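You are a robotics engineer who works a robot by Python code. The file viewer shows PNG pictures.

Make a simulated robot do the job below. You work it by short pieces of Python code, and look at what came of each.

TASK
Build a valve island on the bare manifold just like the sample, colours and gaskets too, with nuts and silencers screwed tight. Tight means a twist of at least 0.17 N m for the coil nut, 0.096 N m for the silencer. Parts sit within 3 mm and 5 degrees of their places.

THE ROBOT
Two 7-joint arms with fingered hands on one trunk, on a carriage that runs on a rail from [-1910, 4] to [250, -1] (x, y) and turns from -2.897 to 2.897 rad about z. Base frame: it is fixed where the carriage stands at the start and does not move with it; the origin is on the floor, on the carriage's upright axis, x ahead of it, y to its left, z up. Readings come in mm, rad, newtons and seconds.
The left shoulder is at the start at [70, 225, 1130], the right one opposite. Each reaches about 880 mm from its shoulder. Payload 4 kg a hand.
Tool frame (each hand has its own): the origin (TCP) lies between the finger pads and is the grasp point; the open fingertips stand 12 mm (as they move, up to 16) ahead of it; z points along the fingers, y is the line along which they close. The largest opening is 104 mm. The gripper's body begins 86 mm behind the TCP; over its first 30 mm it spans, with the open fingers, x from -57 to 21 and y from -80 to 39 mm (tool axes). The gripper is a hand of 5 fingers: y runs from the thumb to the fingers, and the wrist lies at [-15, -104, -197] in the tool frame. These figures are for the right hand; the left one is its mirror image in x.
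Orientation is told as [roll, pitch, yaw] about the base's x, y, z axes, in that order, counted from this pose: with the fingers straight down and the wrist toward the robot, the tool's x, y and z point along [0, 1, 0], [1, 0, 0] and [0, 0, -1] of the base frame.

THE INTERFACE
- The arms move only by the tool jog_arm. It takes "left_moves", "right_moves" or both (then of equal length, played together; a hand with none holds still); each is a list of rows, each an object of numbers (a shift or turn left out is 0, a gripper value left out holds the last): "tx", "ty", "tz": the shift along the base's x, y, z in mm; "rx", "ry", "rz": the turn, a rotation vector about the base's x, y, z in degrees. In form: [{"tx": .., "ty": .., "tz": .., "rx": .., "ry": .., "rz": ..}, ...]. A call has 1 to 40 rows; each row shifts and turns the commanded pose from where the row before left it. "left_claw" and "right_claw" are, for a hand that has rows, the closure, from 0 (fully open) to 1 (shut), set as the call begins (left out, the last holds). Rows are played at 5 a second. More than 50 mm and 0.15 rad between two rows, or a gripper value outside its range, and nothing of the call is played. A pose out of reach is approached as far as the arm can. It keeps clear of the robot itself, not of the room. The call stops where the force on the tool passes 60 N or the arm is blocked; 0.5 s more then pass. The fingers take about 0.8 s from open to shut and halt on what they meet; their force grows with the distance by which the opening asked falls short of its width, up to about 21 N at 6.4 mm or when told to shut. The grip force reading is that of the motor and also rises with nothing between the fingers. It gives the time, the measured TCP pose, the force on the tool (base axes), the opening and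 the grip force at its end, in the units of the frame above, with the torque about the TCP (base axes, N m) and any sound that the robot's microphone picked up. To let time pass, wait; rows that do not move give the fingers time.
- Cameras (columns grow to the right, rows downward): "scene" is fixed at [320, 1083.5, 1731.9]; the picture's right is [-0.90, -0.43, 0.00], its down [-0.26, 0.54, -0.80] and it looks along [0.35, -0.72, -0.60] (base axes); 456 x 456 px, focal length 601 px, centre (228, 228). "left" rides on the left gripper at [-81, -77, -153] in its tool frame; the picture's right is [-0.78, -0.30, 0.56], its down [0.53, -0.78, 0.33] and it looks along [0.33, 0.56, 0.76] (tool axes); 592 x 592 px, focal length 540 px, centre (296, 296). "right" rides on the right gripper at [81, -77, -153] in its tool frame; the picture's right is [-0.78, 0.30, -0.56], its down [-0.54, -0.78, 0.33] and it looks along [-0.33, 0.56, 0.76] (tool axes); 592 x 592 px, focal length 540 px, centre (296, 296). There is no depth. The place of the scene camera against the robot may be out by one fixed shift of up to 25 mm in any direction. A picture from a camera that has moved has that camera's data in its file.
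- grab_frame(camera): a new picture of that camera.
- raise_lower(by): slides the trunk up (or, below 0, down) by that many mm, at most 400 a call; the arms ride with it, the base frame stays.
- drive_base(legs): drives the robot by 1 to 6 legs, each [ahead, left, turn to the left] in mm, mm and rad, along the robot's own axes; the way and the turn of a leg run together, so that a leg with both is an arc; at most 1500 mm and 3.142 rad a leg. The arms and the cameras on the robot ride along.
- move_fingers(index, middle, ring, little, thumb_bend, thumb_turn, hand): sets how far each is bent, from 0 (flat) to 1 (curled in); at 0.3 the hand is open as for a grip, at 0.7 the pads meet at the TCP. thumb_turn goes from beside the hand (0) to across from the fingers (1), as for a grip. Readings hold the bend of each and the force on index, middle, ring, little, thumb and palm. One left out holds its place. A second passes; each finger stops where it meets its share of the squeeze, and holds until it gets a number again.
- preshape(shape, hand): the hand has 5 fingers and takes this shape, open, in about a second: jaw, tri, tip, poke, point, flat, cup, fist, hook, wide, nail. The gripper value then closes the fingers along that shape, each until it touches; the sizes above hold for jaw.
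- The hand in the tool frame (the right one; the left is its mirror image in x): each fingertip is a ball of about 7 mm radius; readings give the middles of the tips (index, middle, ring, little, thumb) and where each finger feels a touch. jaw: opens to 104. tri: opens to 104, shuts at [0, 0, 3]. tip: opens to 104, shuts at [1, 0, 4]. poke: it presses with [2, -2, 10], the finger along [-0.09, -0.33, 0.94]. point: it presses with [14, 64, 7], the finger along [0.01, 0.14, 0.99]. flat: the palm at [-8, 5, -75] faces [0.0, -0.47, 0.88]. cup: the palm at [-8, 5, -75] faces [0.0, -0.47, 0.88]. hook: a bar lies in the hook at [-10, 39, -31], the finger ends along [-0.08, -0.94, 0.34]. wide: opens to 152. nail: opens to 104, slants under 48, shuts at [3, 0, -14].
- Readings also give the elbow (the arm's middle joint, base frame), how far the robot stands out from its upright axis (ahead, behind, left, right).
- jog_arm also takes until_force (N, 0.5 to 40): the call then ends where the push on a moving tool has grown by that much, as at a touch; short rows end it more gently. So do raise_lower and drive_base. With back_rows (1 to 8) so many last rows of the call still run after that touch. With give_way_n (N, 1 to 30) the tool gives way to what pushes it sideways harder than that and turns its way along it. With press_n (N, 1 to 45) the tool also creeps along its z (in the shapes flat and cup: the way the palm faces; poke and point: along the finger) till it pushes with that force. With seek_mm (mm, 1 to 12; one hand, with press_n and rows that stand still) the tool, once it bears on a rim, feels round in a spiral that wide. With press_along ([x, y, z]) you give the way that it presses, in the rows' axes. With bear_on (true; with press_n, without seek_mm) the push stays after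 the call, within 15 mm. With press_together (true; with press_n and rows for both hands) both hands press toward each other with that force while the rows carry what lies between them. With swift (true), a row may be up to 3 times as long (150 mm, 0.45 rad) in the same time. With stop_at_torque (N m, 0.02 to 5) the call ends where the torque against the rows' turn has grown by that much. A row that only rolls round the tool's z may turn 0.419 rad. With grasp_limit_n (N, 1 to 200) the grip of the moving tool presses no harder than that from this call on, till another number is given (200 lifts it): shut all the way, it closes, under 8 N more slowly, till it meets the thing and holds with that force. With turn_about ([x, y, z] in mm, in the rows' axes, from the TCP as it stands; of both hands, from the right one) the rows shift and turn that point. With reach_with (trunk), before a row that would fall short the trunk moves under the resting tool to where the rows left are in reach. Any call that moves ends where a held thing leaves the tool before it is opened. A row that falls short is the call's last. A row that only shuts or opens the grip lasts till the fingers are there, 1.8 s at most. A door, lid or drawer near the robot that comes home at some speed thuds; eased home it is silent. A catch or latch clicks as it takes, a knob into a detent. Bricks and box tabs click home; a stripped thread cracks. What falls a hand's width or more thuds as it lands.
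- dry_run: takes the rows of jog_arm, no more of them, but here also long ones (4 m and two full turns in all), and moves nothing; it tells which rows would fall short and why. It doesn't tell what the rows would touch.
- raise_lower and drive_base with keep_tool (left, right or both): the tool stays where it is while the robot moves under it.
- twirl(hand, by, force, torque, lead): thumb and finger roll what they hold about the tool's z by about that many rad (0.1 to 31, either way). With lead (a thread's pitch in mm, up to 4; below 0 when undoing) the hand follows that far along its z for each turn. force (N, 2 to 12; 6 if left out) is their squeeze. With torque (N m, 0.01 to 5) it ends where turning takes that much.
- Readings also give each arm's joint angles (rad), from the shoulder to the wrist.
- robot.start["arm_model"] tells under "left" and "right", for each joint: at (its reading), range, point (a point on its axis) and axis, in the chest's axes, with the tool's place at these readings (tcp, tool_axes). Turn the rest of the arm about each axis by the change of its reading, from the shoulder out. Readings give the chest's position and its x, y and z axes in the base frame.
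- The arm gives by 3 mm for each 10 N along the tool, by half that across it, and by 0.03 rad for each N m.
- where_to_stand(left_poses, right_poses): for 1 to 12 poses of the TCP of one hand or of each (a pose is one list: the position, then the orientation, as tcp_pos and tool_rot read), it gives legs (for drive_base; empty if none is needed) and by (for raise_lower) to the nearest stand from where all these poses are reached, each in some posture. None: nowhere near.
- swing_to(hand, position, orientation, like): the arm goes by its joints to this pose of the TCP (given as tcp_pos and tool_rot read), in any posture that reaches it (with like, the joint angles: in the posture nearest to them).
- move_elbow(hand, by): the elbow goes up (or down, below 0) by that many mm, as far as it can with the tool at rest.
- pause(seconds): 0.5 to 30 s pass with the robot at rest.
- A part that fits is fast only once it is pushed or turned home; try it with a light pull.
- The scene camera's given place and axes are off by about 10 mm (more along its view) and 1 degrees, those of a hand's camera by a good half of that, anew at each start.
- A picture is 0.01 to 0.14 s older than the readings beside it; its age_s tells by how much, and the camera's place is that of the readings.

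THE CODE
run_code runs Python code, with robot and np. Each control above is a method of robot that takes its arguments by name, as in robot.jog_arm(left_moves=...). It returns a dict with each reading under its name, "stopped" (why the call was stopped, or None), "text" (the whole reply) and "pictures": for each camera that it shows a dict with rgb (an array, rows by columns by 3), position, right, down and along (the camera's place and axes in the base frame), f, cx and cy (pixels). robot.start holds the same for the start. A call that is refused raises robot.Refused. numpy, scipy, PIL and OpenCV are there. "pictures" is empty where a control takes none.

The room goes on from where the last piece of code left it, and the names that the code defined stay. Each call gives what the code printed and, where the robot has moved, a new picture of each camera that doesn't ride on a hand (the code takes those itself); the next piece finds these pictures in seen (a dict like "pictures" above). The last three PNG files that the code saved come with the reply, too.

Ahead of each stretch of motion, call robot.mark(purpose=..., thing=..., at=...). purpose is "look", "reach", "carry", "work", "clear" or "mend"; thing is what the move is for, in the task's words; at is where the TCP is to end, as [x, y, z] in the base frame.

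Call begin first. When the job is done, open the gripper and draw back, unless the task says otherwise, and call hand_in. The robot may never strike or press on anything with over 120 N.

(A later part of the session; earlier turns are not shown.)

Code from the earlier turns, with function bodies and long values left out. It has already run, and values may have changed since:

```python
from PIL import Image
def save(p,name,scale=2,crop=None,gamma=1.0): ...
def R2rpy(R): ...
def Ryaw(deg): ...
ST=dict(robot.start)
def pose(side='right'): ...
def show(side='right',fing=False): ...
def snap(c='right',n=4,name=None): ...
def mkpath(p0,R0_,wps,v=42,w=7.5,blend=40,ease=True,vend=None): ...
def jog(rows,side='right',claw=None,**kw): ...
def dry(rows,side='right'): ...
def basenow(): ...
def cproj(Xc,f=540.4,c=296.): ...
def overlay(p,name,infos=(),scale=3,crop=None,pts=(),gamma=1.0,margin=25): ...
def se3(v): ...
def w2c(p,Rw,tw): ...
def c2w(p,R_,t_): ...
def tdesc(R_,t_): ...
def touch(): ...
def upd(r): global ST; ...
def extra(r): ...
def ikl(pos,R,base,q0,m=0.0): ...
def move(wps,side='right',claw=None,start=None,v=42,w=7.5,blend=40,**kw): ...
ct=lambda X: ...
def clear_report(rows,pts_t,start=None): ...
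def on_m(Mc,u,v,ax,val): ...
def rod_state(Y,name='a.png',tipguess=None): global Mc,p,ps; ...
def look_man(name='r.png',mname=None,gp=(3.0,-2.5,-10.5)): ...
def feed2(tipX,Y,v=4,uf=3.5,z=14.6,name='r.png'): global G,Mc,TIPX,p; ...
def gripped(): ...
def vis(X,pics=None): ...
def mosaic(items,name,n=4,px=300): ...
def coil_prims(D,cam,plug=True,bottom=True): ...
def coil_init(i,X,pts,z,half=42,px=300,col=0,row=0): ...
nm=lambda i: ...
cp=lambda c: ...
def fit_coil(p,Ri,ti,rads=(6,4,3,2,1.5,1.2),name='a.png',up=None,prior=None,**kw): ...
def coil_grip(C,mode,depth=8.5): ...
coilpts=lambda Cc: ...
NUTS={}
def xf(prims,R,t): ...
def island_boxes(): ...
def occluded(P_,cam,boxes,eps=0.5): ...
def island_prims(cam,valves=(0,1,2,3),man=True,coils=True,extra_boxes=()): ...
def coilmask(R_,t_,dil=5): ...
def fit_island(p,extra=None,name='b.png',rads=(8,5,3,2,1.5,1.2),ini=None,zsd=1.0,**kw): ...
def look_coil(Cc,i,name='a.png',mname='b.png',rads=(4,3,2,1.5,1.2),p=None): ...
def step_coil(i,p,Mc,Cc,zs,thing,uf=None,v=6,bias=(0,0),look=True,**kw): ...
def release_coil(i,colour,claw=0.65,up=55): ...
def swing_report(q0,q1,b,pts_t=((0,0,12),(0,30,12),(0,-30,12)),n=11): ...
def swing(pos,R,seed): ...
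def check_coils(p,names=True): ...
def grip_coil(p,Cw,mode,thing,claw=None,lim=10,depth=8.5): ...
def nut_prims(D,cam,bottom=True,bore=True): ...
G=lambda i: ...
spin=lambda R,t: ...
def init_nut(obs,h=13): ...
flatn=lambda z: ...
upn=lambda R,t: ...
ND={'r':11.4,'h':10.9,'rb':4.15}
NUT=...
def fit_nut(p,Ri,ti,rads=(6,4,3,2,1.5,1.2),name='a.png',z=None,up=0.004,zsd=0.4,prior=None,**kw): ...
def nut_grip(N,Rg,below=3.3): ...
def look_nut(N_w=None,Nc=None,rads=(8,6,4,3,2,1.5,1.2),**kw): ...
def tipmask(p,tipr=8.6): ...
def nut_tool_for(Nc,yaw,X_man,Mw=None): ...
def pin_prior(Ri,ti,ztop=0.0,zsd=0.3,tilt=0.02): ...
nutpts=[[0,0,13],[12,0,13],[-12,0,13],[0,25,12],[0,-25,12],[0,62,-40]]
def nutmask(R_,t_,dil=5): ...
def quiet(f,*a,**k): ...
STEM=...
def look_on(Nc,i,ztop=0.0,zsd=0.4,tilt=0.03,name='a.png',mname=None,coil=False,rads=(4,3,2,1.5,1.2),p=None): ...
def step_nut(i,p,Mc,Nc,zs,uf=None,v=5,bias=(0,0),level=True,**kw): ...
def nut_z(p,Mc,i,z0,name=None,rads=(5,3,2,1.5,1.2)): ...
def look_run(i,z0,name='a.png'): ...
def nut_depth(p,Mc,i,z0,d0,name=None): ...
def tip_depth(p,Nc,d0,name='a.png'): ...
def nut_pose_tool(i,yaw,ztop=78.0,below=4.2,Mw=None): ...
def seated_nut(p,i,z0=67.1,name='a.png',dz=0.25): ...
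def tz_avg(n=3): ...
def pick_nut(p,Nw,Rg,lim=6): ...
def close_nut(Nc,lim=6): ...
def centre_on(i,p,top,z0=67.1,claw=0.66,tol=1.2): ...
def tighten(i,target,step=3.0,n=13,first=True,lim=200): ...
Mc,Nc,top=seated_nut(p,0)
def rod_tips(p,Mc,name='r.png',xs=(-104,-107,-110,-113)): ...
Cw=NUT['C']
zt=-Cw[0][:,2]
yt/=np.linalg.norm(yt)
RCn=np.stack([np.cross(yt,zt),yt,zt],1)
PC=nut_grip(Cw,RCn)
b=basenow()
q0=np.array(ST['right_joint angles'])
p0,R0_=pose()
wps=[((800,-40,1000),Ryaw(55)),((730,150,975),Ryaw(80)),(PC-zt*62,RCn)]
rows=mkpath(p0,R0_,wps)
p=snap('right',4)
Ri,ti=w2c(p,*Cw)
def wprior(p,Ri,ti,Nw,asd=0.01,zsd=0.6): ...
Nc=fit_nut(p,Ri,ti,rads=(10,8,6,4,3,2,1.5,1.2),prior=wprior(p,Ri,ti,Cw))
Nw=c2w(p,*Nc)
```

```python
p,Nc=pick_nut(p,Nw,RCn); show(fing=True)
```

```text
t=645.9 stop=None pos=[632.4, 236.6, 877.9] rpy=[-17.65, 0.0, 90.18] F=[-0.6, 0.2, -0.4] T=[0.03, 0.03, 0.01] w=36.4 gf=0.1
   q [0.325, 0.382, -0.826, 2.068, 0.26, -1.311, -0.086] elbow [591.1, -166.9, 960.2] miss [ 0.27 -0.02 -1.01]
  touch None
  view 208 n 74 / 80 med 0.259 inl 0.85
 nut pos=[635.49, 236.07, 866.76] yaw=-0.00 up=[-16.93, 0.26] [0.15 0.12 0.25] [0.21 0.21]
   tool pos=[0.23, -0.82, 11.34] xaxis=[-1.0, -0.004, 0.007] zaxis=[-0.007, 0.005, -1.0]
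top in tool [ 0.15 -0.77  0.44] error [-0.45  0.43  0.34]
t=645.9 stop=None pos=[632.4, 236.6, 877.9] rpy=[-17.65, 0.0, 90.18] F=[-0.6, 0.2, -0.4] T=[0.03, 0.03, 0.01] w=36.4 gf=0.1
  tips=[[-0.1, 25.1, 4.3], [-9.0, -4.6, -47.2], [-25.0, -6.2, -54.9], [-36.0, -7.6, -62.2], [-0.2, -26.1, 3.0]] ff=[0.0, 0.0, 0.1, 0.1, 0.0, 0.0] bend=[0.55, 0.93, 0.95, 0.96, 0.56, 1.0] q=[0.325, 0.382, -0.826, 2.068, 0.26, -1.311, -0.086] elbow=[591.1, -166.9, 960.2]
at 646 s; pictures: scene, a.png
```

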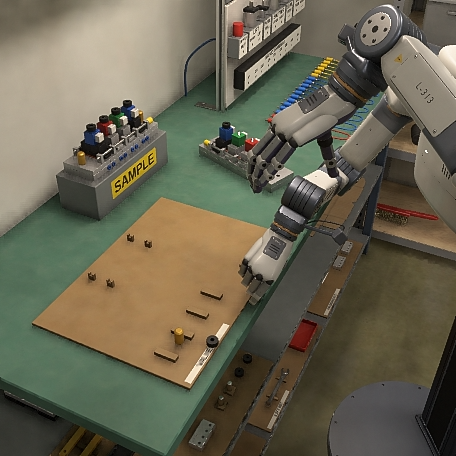

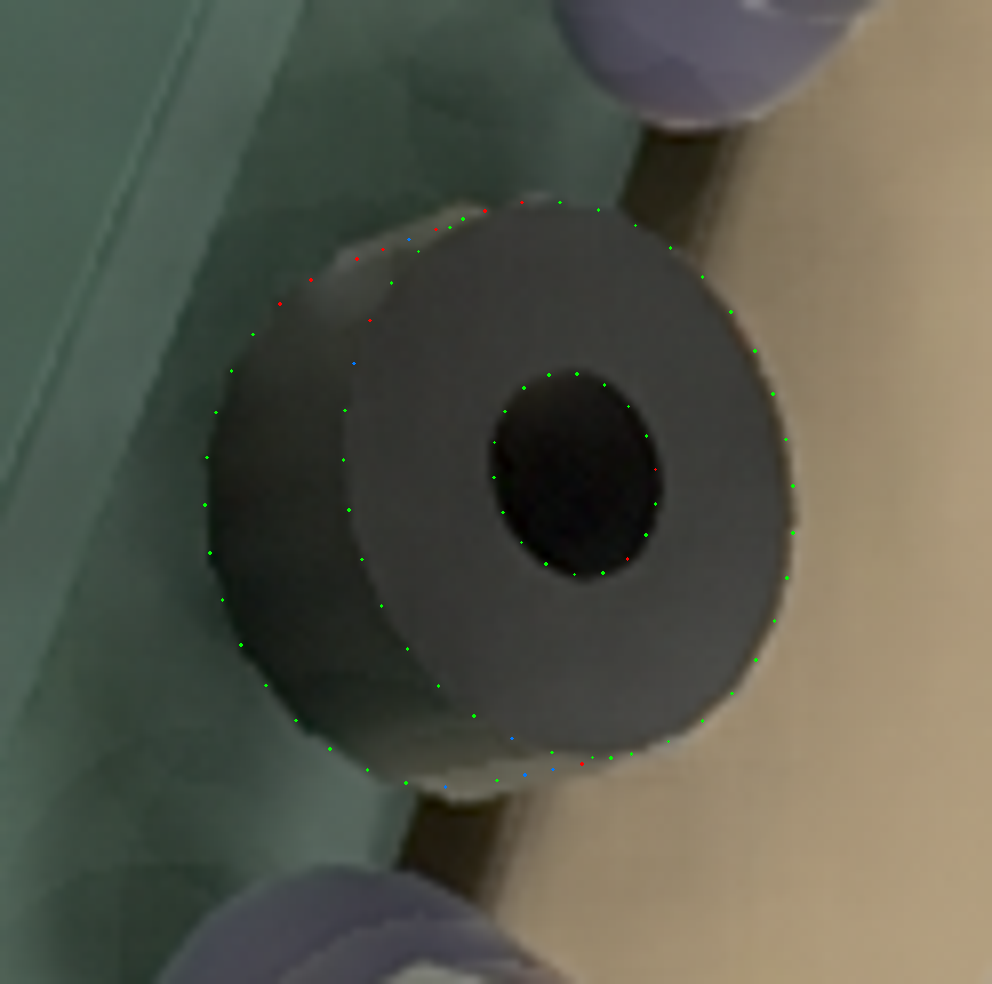

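```python
import inspect
show(fing=True)
```

```text
t=645.9 stop=None pos=[632.4, 236.6, 877.9] rpy=[-17.65, 0.0, 90.18] F=[-0.6, 0.2, -0.4] T=[0.03, 0.03, 0.01] w=36.4 gf=0.1
  tips=[[-0.1, 25.1, 4.3], [-9.0, -4.6, -47.2], [-25.0, -6.2, -54.9], [-36.0, -7.6, -62.2], [-0.2, -26.1, 3.0]] ff=[0.0, 0.0, 0.1, 0.1, 0.0, 0.0] bend=[0.55, 0.93, 0.95, 0.96, 0.56, 1.0] q=[0.325, 0.382, -0.826, 2.068, 0.26, -1.311, -0.086] elbow=[591.1, -166.9, 960.2]
at 646 s; pictures: none, as the robot has not moved
```

```python
robot.mark(purpose='reach',thing='coil nut',at=[632.4,236.6,877.9])
p,Nc=close_nut(Nc)
print('nut in tool',tdesc(*Nc) if True else '', 'top',ct(Nc[0]@[0,0,ND['h']]+Nc[1]).round(2))
```

```text
t=647.8 stop=None pos=[632.2, 236.7, 877.9] rpy=[-17.65, 0.0, 90.18] F=[0.1, 0.5, 0.2] T=[-0.01, -0.02, 0.02] w=19.5 gf=6.2
  touch [[0.2, 13.0, 3.7], None, None, None, [0.6, -11.1, 2.8]]
  view 209 n 61 / 80 med 0.261 inl 0.84
 nut pos=[635.48, 237.08, 867.11] yaw=0.01 up=[-17.14, 1.61] [0.14 0.14 0.22] [0.49 0.32]
   tool pos=[-0.11, 0.08, 11.07] xaxis=[-1.0, -0.004, 0.004] zaxis=[-0.004, 0.029, -1.0]
nut in tool tool pos=[-0.11, 0.08, 11.07] xaxis=[-1.0, -0.004, 0.004] zaxis=[-0.004, 0.029, -1.0] top [-0.15  0.39  0.18]
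at 648 s; pictures: scene, a.png
```

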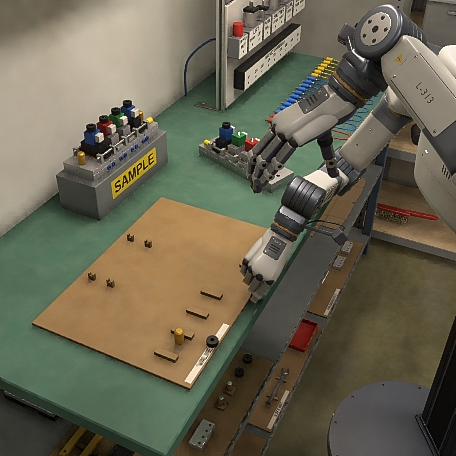

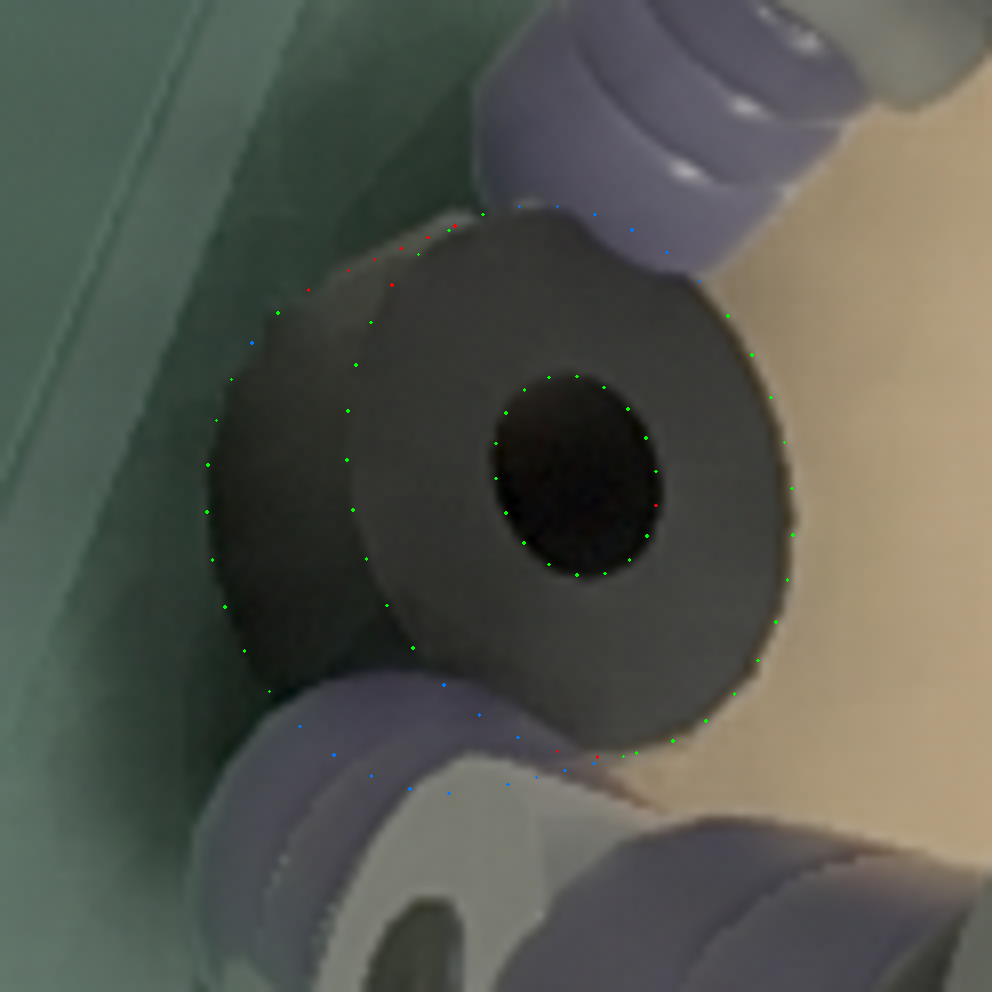

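```python
i=2
pt,Rt=nut_tool_for(Nc,70,np.r_[STEM[i][:2],84]); print(pt,STEM)
P0,R0=pose()
wps=[(P0-R0[:,2]*30,R0),(np.array([715,150,975.]),Ryaw(85)),(np.array([810,-50,1004.]),Ryaw(75)),(pt+[0,0,16],Rt),(pt,Rt)]
rows=mkpath(P0,R0,wps,v=40,w=7,blend=30); print(len(rows)); print(dry(rows,'right')['text'][:300])
clear_report(rows,nutpts)
```

```text
[ 901.55 -242.47  986.16] {0: array([-75.05,   0.45,  75.4 ]), 1: array([-25.4,  -0.1,  75.4]), 2: array([25.15,  0.35, 75.4 ]), 3: array([74.95,  0.55, 75.4 ])}
17
every row is in reach
right fingertips at the last pose, as now bent (base frame): [[909.0, -225.0, 981.0], [910.0, -247.0, 1040.0], [925.0, -256.0, 1048.0], [935.0, -260.0, 1054.0], [897.0, -258.0, 982.0]]
[627. 237. 894.] [ 0.34  0.37 -0.83  2.11  0.26 -1.38 -0.07] 0.0 [ 593. -163.  962.] held: sample 446 man 403 zmin 878 | hand: sample 433 man 355 | arm: man 191
[640. 220. 919.] [ 0.37  0.41 -0.74  2.16  0.39 -1.44 -0.07] 0.0 [ 607. -171.  971.] held: sample 431 man 383 zmin 904 | hand: sample 415 man 339 | arm: man 178
[665. 197. 938.] [ 0.38  0.48 -0.62  2.18  0.58 -1.46 -0.08] 0.0 [ 621. -189.  982.] held: sample 405 man 353 zmin 923 | hand: sample 379 man 312 | arm: man 163
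[691. 173. 957.] [ 0.39  0.54 -0.49  2.16  0.76 -1.49 -0.1 ] 0.0 [ 634. -205.  994.] held: sample 379 man 323 zmin 943 | hand: sample 343 man 288 | arm: man 152
[715. 148. 974.] [ 0.4   0.6  -0.38  2.13  0.92 -1.51 -0.12] 0.0 [ 643. -221. 1006.] held: sample 356 man 294 zmin 961 | hand: sample 311 man 268 | arm: man 147
[732. 114. 980.] [ 0.34  0.67 -0.28  2.15  1.   -1.5  -0.14] 0.0 [ 641. -251. 1015.] held: sample 339 man 258 zmin 967 | hand: sample 291 man 242 | arm: man 154
[749.  78. 985.] [ 0.27  0.75 -0.16  2.16  1.07 -1.49 -0.18] 0.0 [ 634. -282. 1025.] held: sample 322 man 221 zmin 972 | hand: sample 273 man 218 | arm: man 167
[766.  43. 990.] [ 0.19  0.81 -0.04  2.16  1.15 -1.48 -0.23] 0.0 [ 625. -309. 1035.] held: sample 305 man 186 zmin 977 | hand: sample 255 man 199 | arm: man 178
[783.   7. 996.] [ 0.1   0.85  0.1   2.14  1.21 -1.47 -0.29] 0.0 [ 614. -331. 1043.] held: sample 287 man 152 zmin 983 | hand: sample 237 man 177 | arm: man 185
[ 799.  -28. 1001.] [ 0.02  0.88  0.24  2.1   1.27 -1.49 -0.36] 0.0 [ 603. -347. 1049.] held: sample 269 man 122 zmin 988 | hand: sample 219 man 161 | arm: man 191
[ 816.  -64. 1004.] [-0.05  0.89  0.36  2.05  1.32 -1.51 -0.44] 0.0 [ 593. -359. 1052.] held: sample 250 man 97 zmin 991 | hand: sample 202 man 150 | arm: man 196
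[ 833.  -99. 1004.] [-0.1   0.89  0.47  1.98  1.36 -1.53 -0.53] 0.0 [ 585. -366. 1054.] held: sample 232 man 79 zmin 991 | hand: sample 184 man 141 | arm: man 201
[ 850. -134. 1003.] [-0.13  0.9   0.55  1.9   1.39 -1.56 -0.62] 0.0 [ 580. -372. 1057.] held: sample 215 man 60 zmin 990 | hand: sample 167 man 137 | arm: man 206
[ 867. -170. 1003.] [-0.15  0.91  0.62  1.8   1.41 -1.58 -0.71] 0.0 [ 579. -377. 1062.] held: sample 197 man 36 zmin 990 | hand: sample 150 man 138 | arm: man 215
[ 884. -205. 1003.] [-0.16  0.93  0.68  1.7   1.43 -1.6  -0.8 ] 0.0 [ 581. -382. 1069.] held: sample 179 man 24 zmin 990 | hand: sample 133 man 119 | arm: man 227
[ 900. -239.  999.] [-0.16  0.96  0.71  1.58  1.44 -1.61 -0.89] 0.0 [ 584. -385. 1076.] held: sample 163 man 20 zmin 986 | hand: sample 127 man 103 | arm: man 238
[ 902. -242.  986.] [-0.16  0.94  0.7   1.56  1.43 -1.6  -0.92] 0.0 [ 582. -384. 1072.] held: sample 161 man 7 zmin 973 | hand: sample 126 man 90 | arm: man 231
at 648 s; pictures: scene
```

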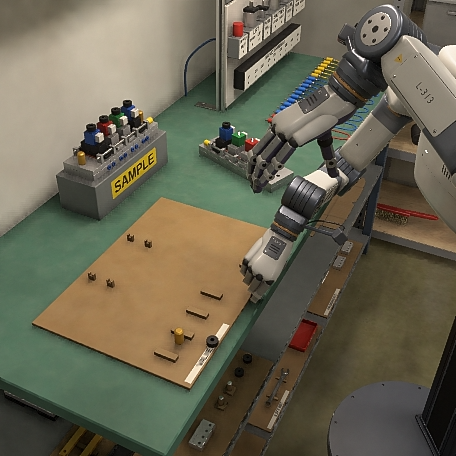

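```python
robot.mark(purpose='carry',thing='coil nut',at=[float(v) for v in pt])
move(wps,v=40,w=7,blend=30); touch()
p,Nc,Mc=look_on(Nc,i,mname='b.png')
```

```text
t=651.7 stop=None pos=[901.7, -243.1, 988.2] rpy=[-0.11, -0.06, 70.07] F=[0.3, -0.4, 0.2] T=[-0.03, -0.01, 0.01] w=19.7 gf=6.4
   q [-0.202, 0.979, 0.684, 1.55, 1.478, -1.552, -0.923] elbow [578.0, -392.3, 1085.9] miss [ 0.15 -0.63  2.04]
  touch [[0.8, 13.0, 4.4], None, None, None, [-0.7, -10.6, 3.0]]
  view 210 n 63 / 80 med 0.255 inl 0.92
 nut pos=[902.62, -242.6, 977.14] yaw=-20.04 up=[0.4, 2.73] [0.16 0.16 0.25] [0.39 0.29]
   tool pos=[-0.79, -0.19, 11.43] xaxis=[-1.0, -0.003, -0.01] zaxis=[0.009, 0.048, -0.999]
 manifold pos=[877.86, -234.67, 891.59] yaw=-20.08 up=[-0.07, 0.12]
 nut in manifold pos=[26.15, 0.92, 85.5] yaw=0.03 up=[-0.45, 2.61] off stem [ 1.    0.57 10.1 ]
at 652 s; pictures: scene, a.png, b.png
```

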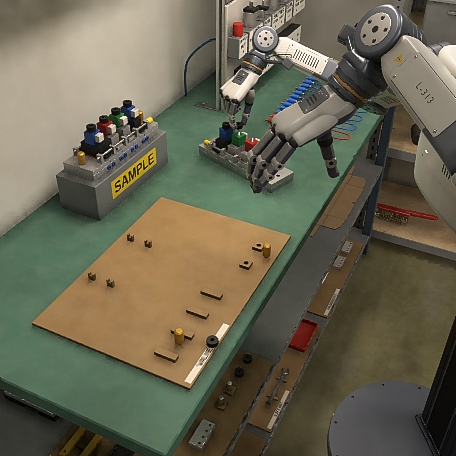

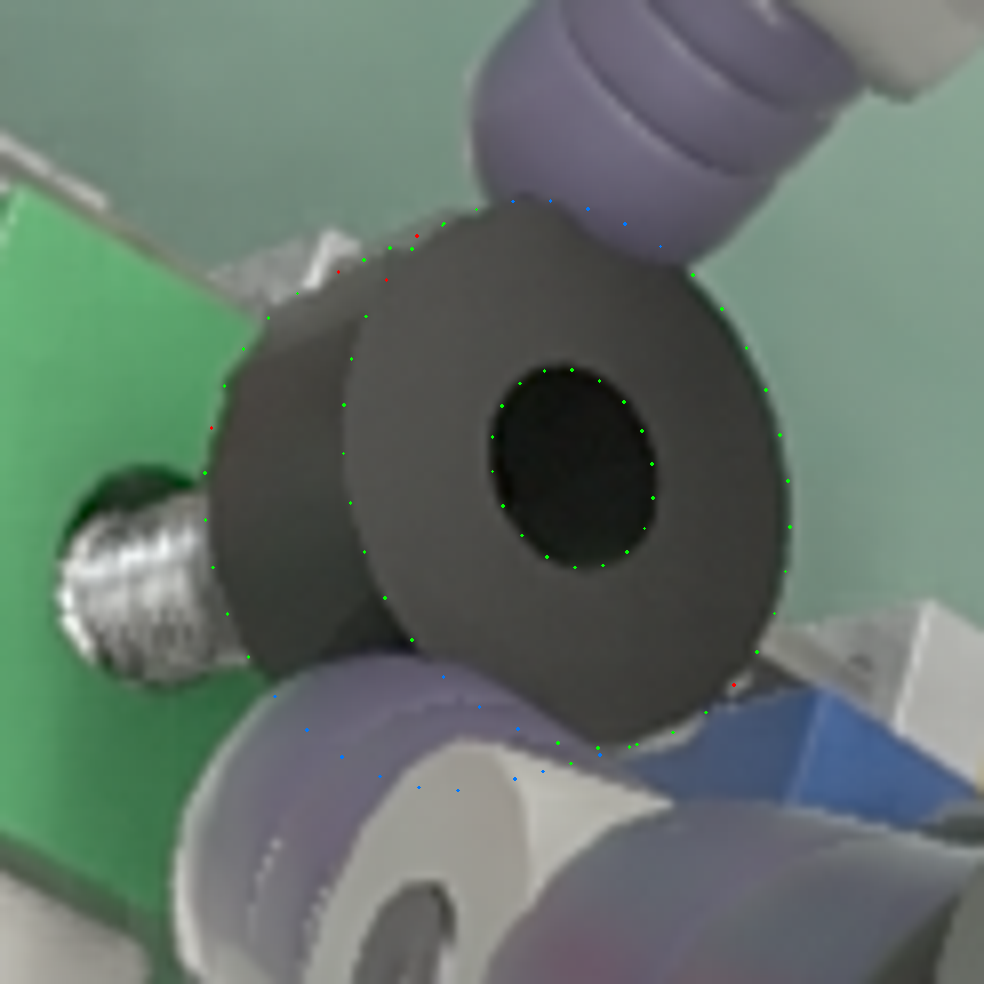

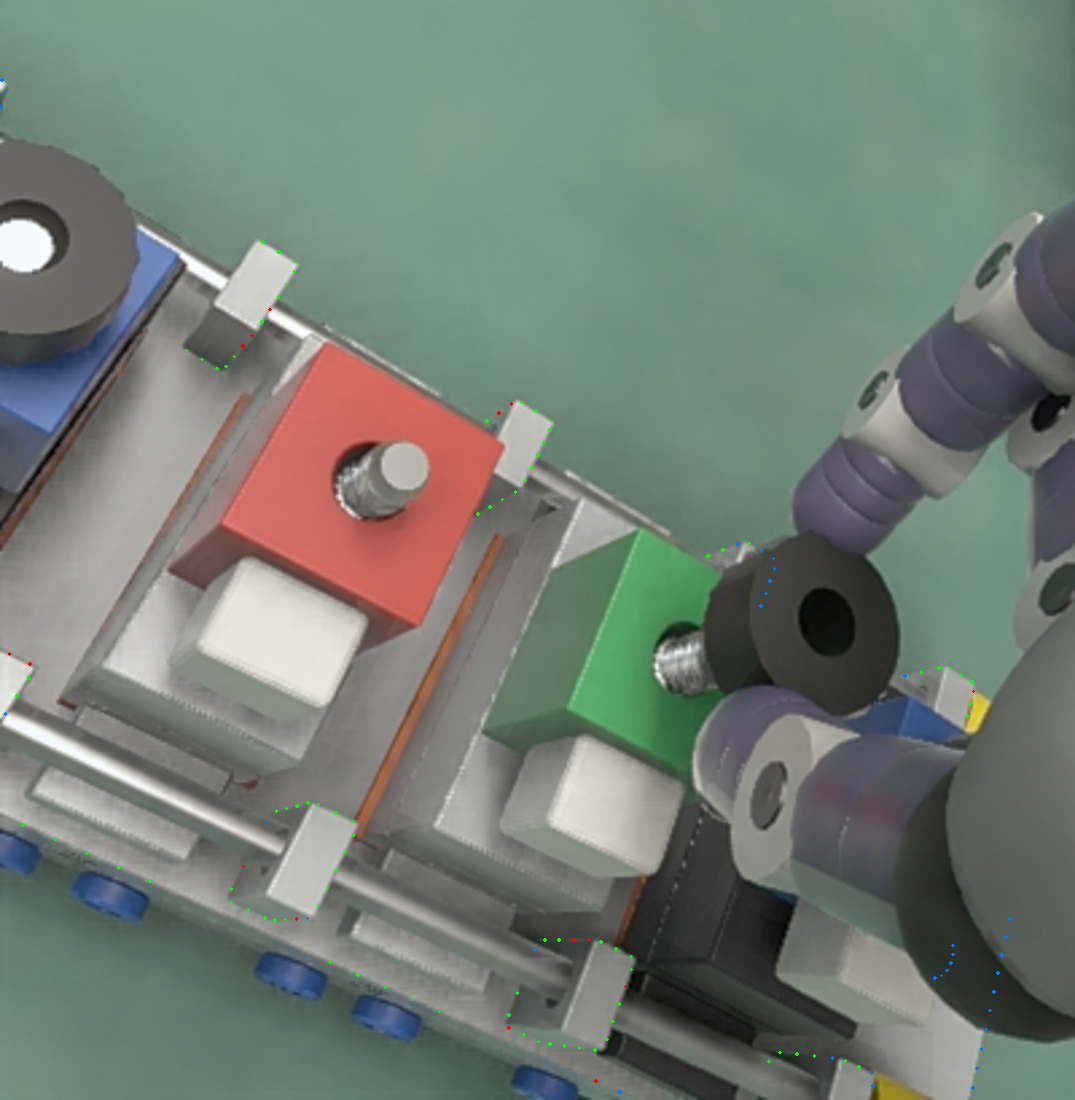

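```python
step_nut(i,p,Mc,Nc,[81.5,80],level=False)
p,Nc,Mc=look_on(Nc,i)
```

```text
t=652.5 stop=None pos=[903.1, -243.5, 982.3] rpy=[-0.11, -0.06, 70.07] F=[0.7, -0.1, -0.9] T=[0.0, 0.02, -0.01] w=19.7 gf=5.9
   q [-0.204, 0.972, 0.677, 1.545, 1.471, -1.541, -0.934] elbow [576.5, -393.0, 1081.9] miss [ 2.29 -1.14 -0.77]
  touch [[-0.1, 13.5, 3.8], None, None, None, [-0.9, -10.9, 2.7]]
  view 211 n 63 / 80 med 0.222 inl 0.89
 nut pos=[903.73, -243.69, 970.36] yaw=-20.08 up=[0.26, 2.75] [0.16 0.18 0.26] [0.39 0.26]
   tool pos=[-0.88, -0.17, 11.51] xaxis=[-1.0, -0.003, -0.012] zaxis=[0.012, 0.047, -0.999]
 manifold pos=[878.76, -235.11, 891.91] yaw=-20.10 up=[-0.12, 0.05]
 nut in manifold pos=[26.58, 0.52, 78.39] yaw=0.01 up=[-0.57, 2.67] off stem [1.43 0.17 2.99]
at 653 s; pictures: scene, a.png
```

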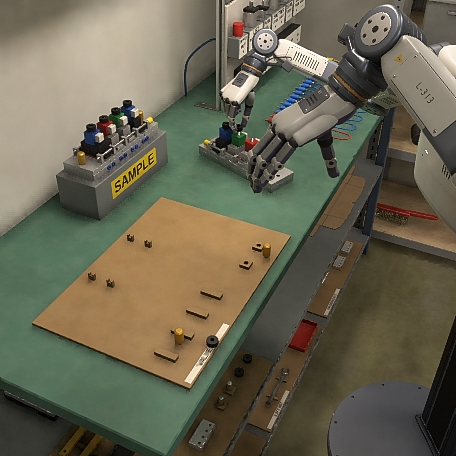

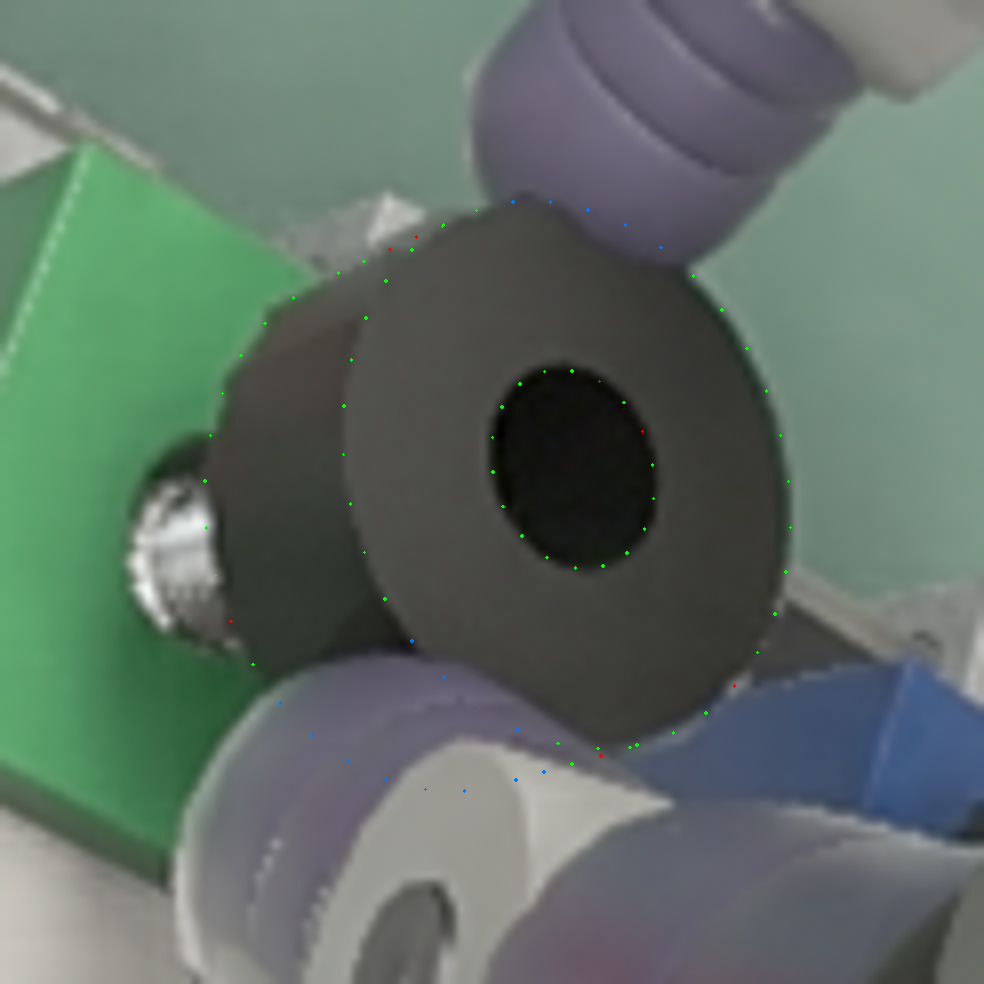

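```python
step_nut(i,p,Mc,Nc,[78.8],level=False)
p,Nc,Mc=look_on(Nc,i)
```

```text
t=653.0 stop=None pos=[900.5, -241.7, 980.9] rpy=[-0.23, -0.06, 70.07] F=[0.8, 0.6, 0.6] T=[0.0, -0.01, 0.01] w=19.7 gf=6.1
   q [-0.208, 0.967, 0.681, 1.555, 1.47, -1.541, -0.929] elbow [577.2, -393.1, 1084.0] miss [-1.05  1.21 -1.38]
  touch [[0.5, 13.0, 4.1], None, None, None, [-1.1, -11.3, 3.1]]
  view 212 n 63 / 80 med 0.212 inl 0.89
 nut pos=[901.79, -241.73, 969.6] yaw=-20.05 up=[0.14, 2.85] [0.14 0.17 0.25] [0.38 0.25]
   tool pos=[-0.89, -0.17, 11.52] xaxis=[-1.0, -0.003, -0.013] zaxis=[0.013, 0.049, -0.999]
 manifold pos=[878.61, -234.69, 891.1] yaw=-20.11 up=[-0.2, 0.05]
 nut in manifold pos=[24.46, 1.39, 78.41] yaw=0.06 up=[-0.65, 2.75] off stem [-0.69  1.04  3.01]
at 653 s; pictures: scene, a.png
```

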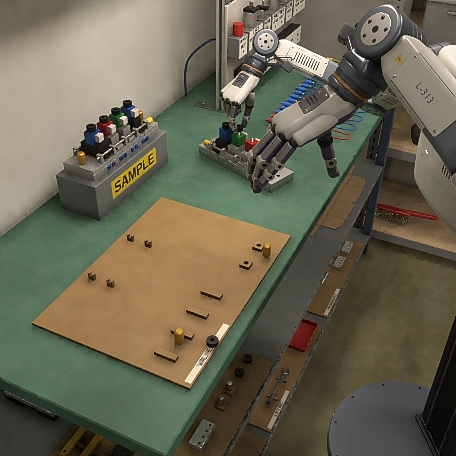

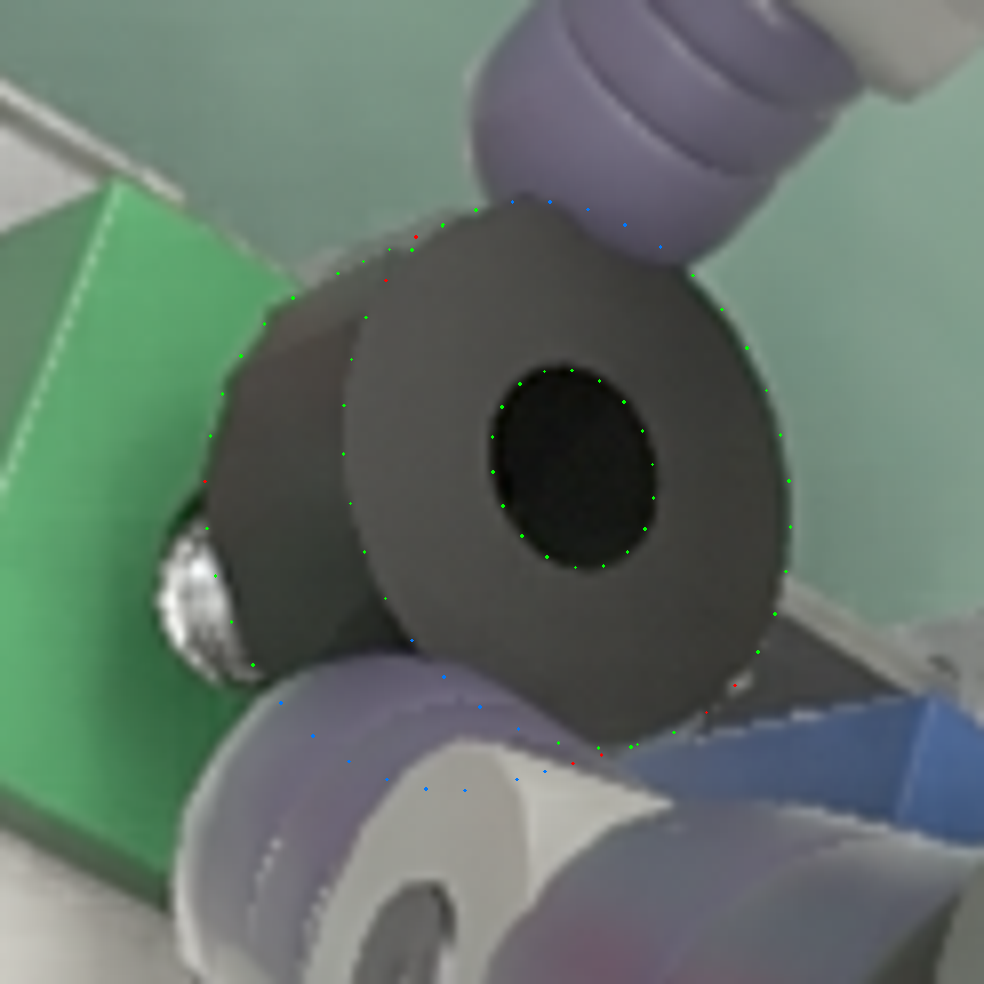

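```python
step_nut(i,p,Mc,Nc,[78,69.3],uf=3,v=2.5,level=False,bias=(-0.1,0.3))
p,Nc,Mc=look_on(Nc,i,name=None,zsd=0.8)
tip_depth(p,Nc,6.7)
```

```text
t=654.4 stop=None pos=[899.7, -243.2, 972.1] rpy=[-0.23, -0.11, 70.07] F=[0.2, -0.6, 3.4] T=[0.03, -0.01, 0.02] w=19.6 gf=6.1
   q [-0.211, 0.956, 0.675, 1.546, 1.464, -1.531, -0.944] elbow [574.6, -389.3, 1075.7] miss [-1.61 -1.02  0.1 ]
  touch [[-0.5, 12.2, 3.8], None, None, None, [-1.0, -10.6, 3.2]]
  view 213 n 61 / 80 med 0.244 inl 0.87
 nut pos=[901.57, -242.75, 961.39] yaw=-20.07 up=[-0.2, 0.5] [0.17 0.18 0.28] [0.42 0.3 ]
   tool pos=[-1.33, 0.17, 11.72] xaxis=[-1.0, -0.003, -0.004] zaxis=[0.004, 0.009, -1.0]
 manifold pos=[877.84, -234.81, 890.63] yaw=-20.12 up=[-0.2, 0.07]
 nut in manifold pos=[25.28, 0.71, 70.67] yaw=0.05 up=[-0.15, 0.39] off stem [ 0.13  0.36 -4.73]
  stem tip below nut top 6.84 [ 0.12  0.13 -0.1   6.84]
at 654 s; pictures: scene, a.png
```

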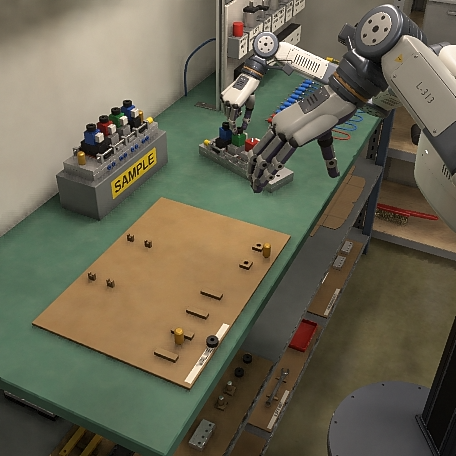

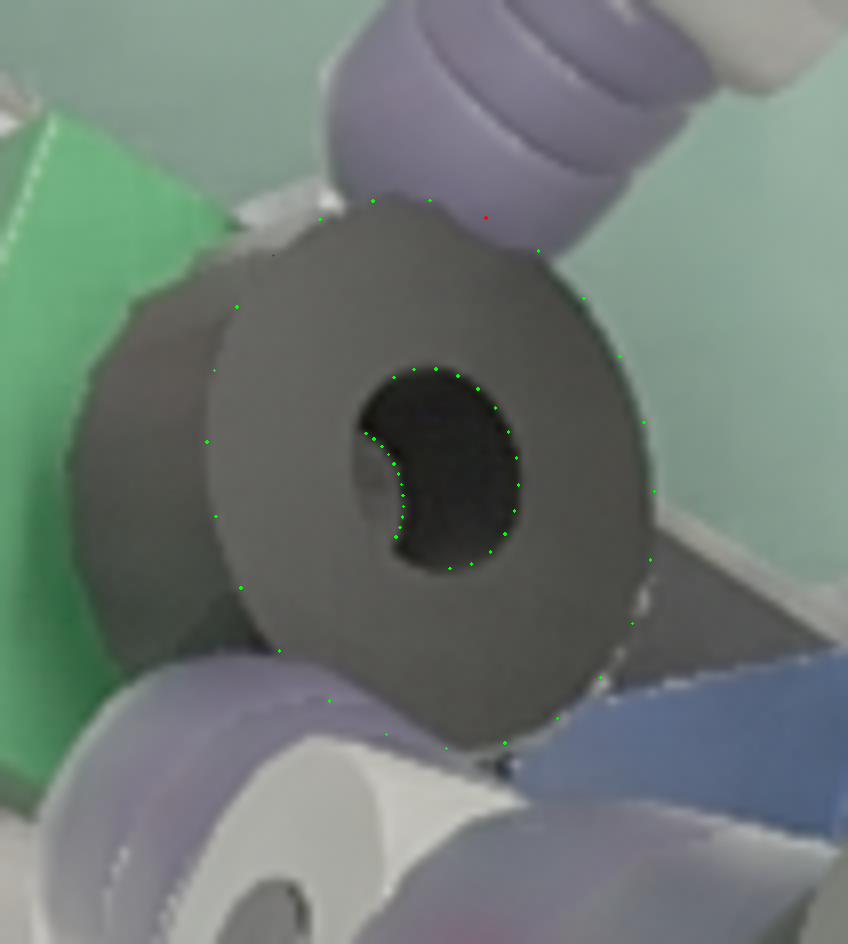

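```python
robot.mark(purpose='work',thing='coil nut',at=[float(v) for v in pose()[0]-[0,0,4]])
r=upd(robot.twirl(hand='right',by=19.5,force=6,lead=1.2)); show(fing=True); touch(); extra(r)
p=snap('right',5); p['mask']=tipmask(p); Mc,Nc,top=seated_nut(p,i,z0=67.3,name='b.png'); tip_depth(p,Nc,2.7)
```

```text
t=706.0 stop=it turns too hard, or the strokes slip, at about 0.17 N m pos=[900.8, -243.2, 969.3] rpy=[-0.23, -0.06, 70.07] F=[0.3, 1.0, -0.3] T=[0.0, 0.0, -0.03] w=30.0 gf=0.0
  tips=[[2.6, 21.4, 3.4], [-8.0, -3.7, -51.3], [-24.8, -5.6, -58.4], [-36.0, -7.2, -64.6], [-3.2, -20.3, 3.9]] ff=[0.0, 0.0, 0.0, 0.0, 0.0, 0.0] bend=[0.59, 0.96, 0.97, 0.99, 0.61, 1.0] q=[-0.211, 0.951, 0.668, 1.541, 1.459, -1.524, -0.951] elbow=[573.9, -390.7, 1076.2]
  touch None
  >> ['fingers rolled: 19.076', 'strokes: 26', 'stopped: it turns too hard, or the strokes slip, at about 0.17 N m']
  manifold pos=[878.53, -234.62, 891.95] yaw=-20.11 up=[-0.29, 0.05]
  nut off stem [ 0.07 -0.19 67.28] top in tool [-0.82 -0.1  -0.88] inl 0.82
 coil 0 blue pos=[-73.94, 0.51, 34.19] yaw=-91.82 up=[0.33, 0.1] n 22 inl 0.82 sdyaw 0.23
 coil 1 red pos=[-26.07, 0.88, 34.62] yaw=-88.98 up=[0.45, -0.36] n 84 inl 0.79 sdyaw 0.08
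 coil 2 green pos=[24.91, 1.09, 34.14] yaw=-91.09 up=[0.15, -0.28] n 68 inl 0.85 sdyaw 0.12
  stem tip below nut top 2.72 [ 0.09  0.13 -0.08  2.72]
at 706 s; pictures: scene, b.png, a.png
```

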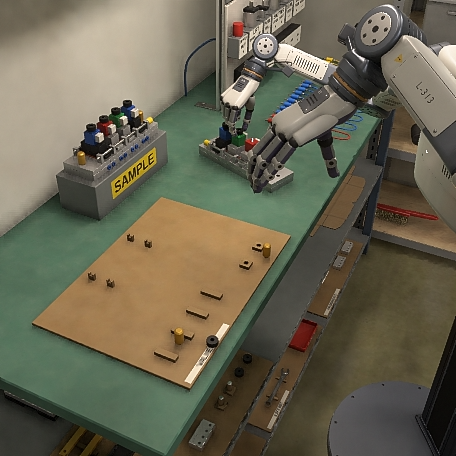

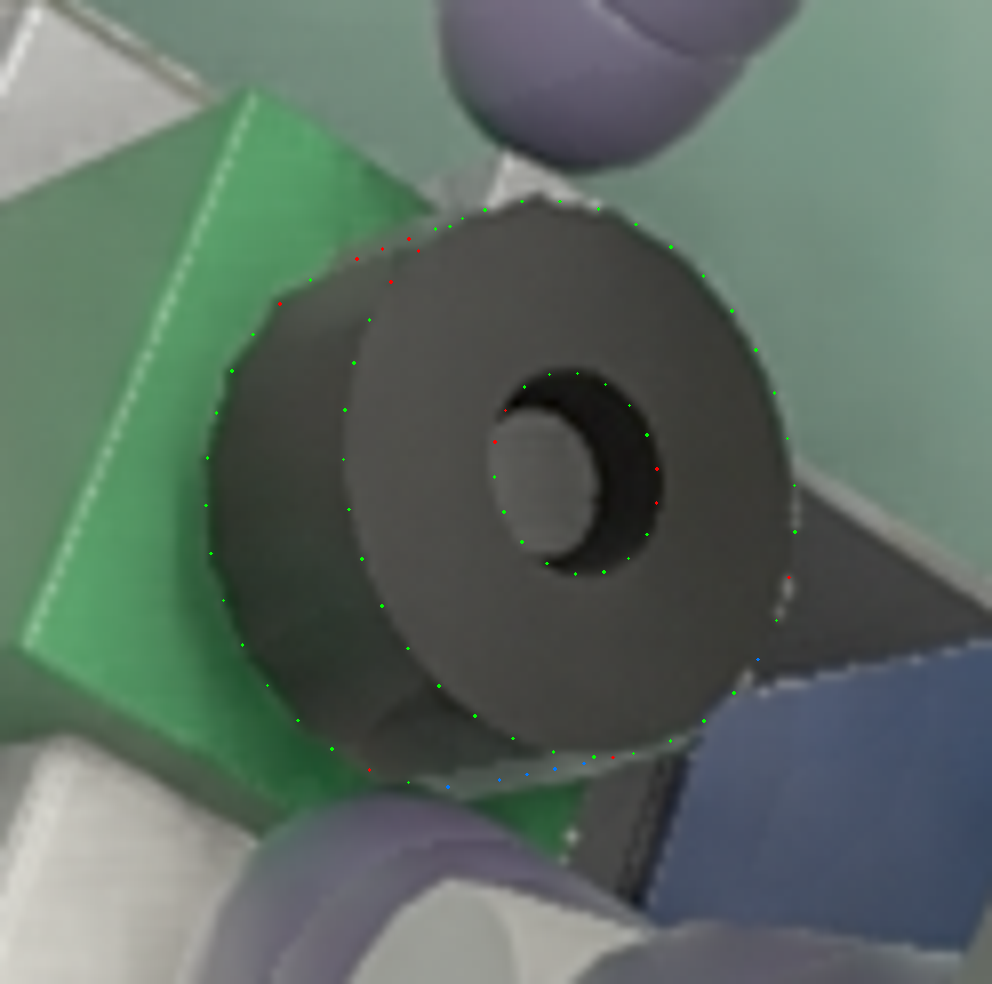

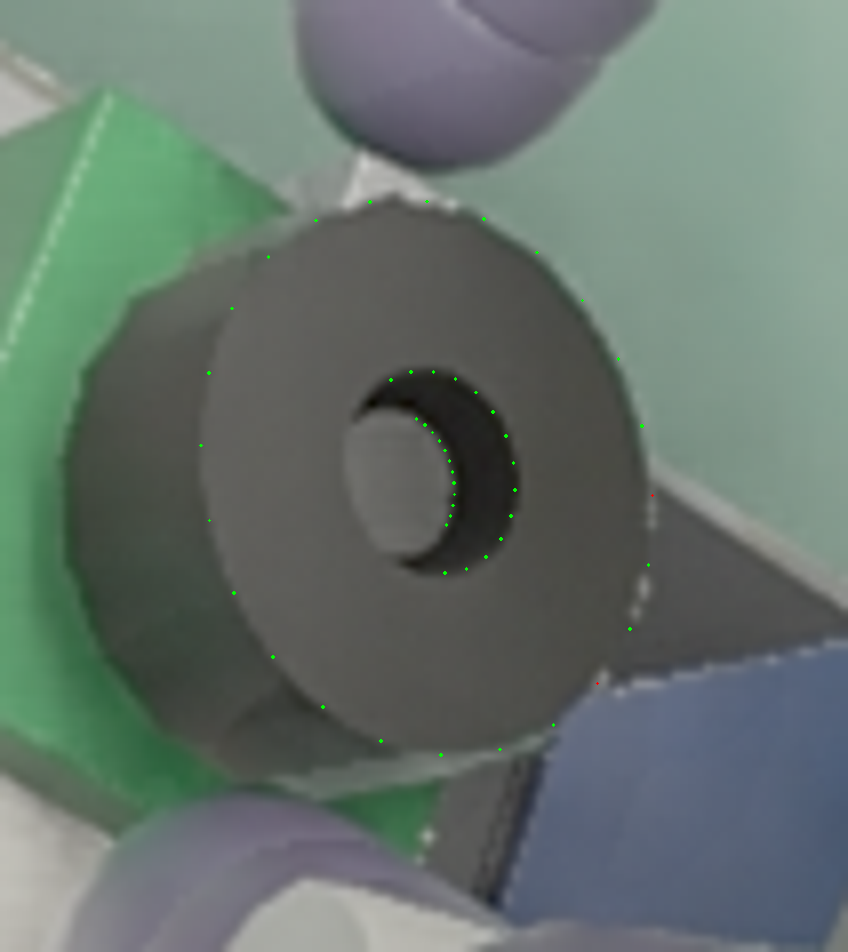

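```python
TOPG=np.array([0.8,-1.1,-1.7])
p,Mc,Nc,top=centre_on(i,p,top,z0=67.1)
```

```text
t=706.5 stop=None pos=[901.9, -243.0, 967.9] rpy=[-0.11, -0.06, 70.07] F=[-0.3, 0.1, 0.2] T=[0.02, 0.02, 0.0] w=34.3 gf=0.1
  touch None
  manifold pos=[878.19, -234.26, 891.9] yaw=-20.10 up=[-0.21, 0.06]
  nut off stem [ 0.21 -0.2  67.1 ] top in tool [ 0.36 -0.16 -2.01] inl 0.84
 coil 0 blue pos=[-74.2, 0.12, 34.29] yaw=-90.58 up=[0.64, 0.12] n 21 inl 0.95 sdyaw 0.22
 coil 1 red pos=[-26.11, 0.87, 34.46] yaw=-88.95 up=[0.57, -0.43] n 86 inl 0.79 sdyaw 0.08
 coil 2 green pos=[24.96, 1.1, 34.07] yaw=-91.19 up=[0.13, -0.56] n 65 inl 0.86 sdyaw 0.13
at 707 s; pictures: scene, a.png
```

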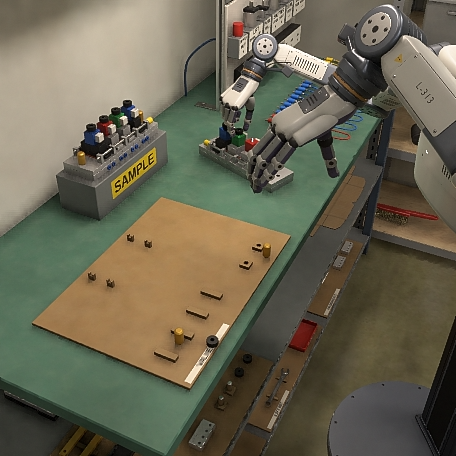

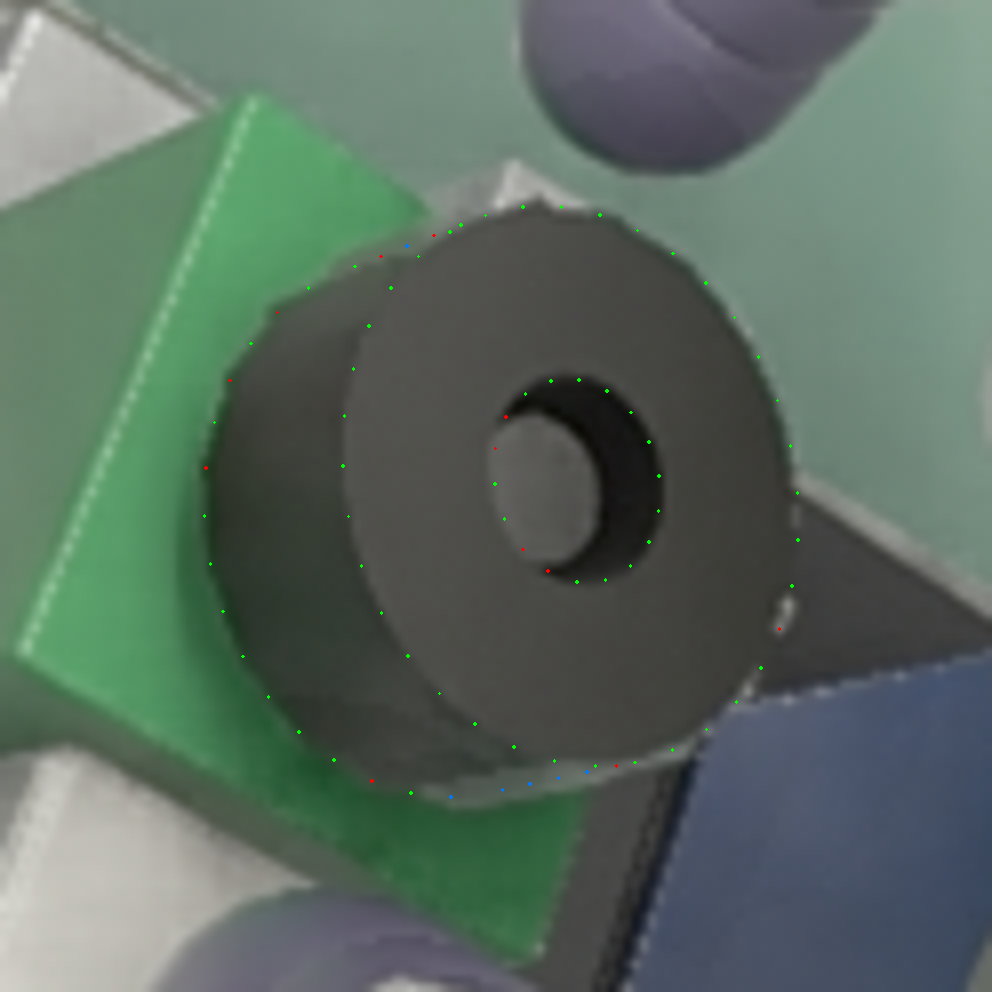

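```python
def tighten2(target,need,step=3.0,n=13,lim=200,openclaw=0.66):
    robot.mark(purpose='work',thing=THING,at=[float(v) for v in pose()[0]])
    r=jog([{}]*5,claw=1.0,grasp_limit_n=lim); show(); touch(); t0=ST['right_wrist_torque'][2]
    r=jog([{'rz':-step}]*n,stop_at_torque=target); show(fing=True); touch(); extra(r); v=[ST['right_wrist_torque'][2]]
    r=upd(robot.pause(seconds=0.5)); v.append(ST['right_wrist_torque'][2]); print('  Tz before',t0,'after',v,'F',ST.get('right_mean force')); touch()
    if np.mean(v)>=need:
        robot.mark(purpose='clear',thing=THING,at=[float(v) for v in pose()[0]])
        r=jog([{}]*3,claw=openclaw); show(); touch(); return True
    return False
THING='coil nut'
ok=tighten2(0.21,0.2); print(ok)
if ok:
    p=snap('right',5); p['mask']=tipmask(p); Mc,Nc,top=seated_nut(p,i,z0=67.0,name='b.png'); tip_depth(p,Nc,2.5)
```

```text
t=708.9 stop=None pos=[899.9, -239.3, 967.0] rpy=[0.17, -0.17, 70.42] F=[-4.7, 7.7, 0.0] T=[0.01, -0.03, 0.03] w=13.3 gf=21.5
  touch None
t=710.0 stop=stopped in row 3 (right hand): the held thing left the tool; the commanded pose is now the measured one pos=[900.9, -238.4, 969.3] rpy=[0.11, 0.0, 66.23] F=[-1.1, 4.0, 0.3] T=[0.0, 0.04, 0.06] w=6.9 gf=20.8
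  tips=[[1.8, 10.2, 2.6], [-8.9, -2.8, -52.0], [-25.3, -7.1, -59.6], [-36.6, -8.6, -65.3], [7.8, 6.5, -1.7]] ff=[0.1, 0.0, 0.1, 0.1, 0.0, 0.0] bend=[0.69, 0.95, 0.98, 0.98, 0.78, 0.99] q=[-0.223, 0.934, 0.684, 1.58, 1.428, -1.499, -0.873] elbow=[569.7, -391.5, 1074.3]
  touch None
  >> ['stopped in row 3 (right hand): the held thing left the tool; the commanded pose is now the measured one']
  Tz before 0.03 after [0.06, 0.03] F [-1.5, 3.98, 0.7]
  touch None
False
at 711 s; pictures: scene
```

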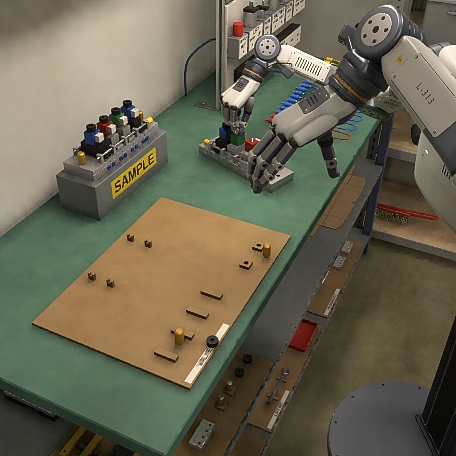

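```python
p=snap('right',5); save(p,'a.png',gamma=0.7) if 'gamma' in inspect.signature(save).parameters else save(p,'a.png'); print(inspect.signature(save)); print(r['text'] if False else '')
print({k:v for k,v in ST.items() if k.startswith('right')})
```

```text
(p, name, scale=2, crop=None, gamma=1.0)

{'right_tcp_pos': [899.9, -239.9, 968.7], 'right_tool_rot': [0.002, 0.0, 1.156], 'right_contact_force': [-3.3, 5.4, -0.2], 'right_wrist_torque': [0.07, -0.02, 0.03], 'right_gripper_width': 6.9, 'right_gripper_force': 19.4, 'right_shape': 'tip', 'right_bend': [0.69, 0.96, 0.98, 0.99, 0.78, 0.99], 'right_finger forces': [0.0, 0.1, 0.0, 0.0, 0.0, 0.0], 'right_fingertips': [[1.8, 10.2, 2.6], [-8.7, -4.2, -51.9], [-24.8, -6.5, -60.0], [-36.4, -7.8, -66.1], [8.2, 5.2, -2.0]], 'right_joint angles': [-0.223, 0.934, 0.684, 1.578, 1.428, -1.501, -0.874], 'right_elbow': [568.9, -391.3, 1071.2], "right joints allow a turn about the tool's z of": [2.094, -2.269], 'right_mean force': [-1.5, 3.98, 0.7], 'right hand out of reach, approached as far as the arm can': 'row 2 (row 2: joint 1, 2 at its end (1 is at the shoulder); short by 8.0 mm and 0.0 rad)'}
at 711 s; pictures: a.png
```

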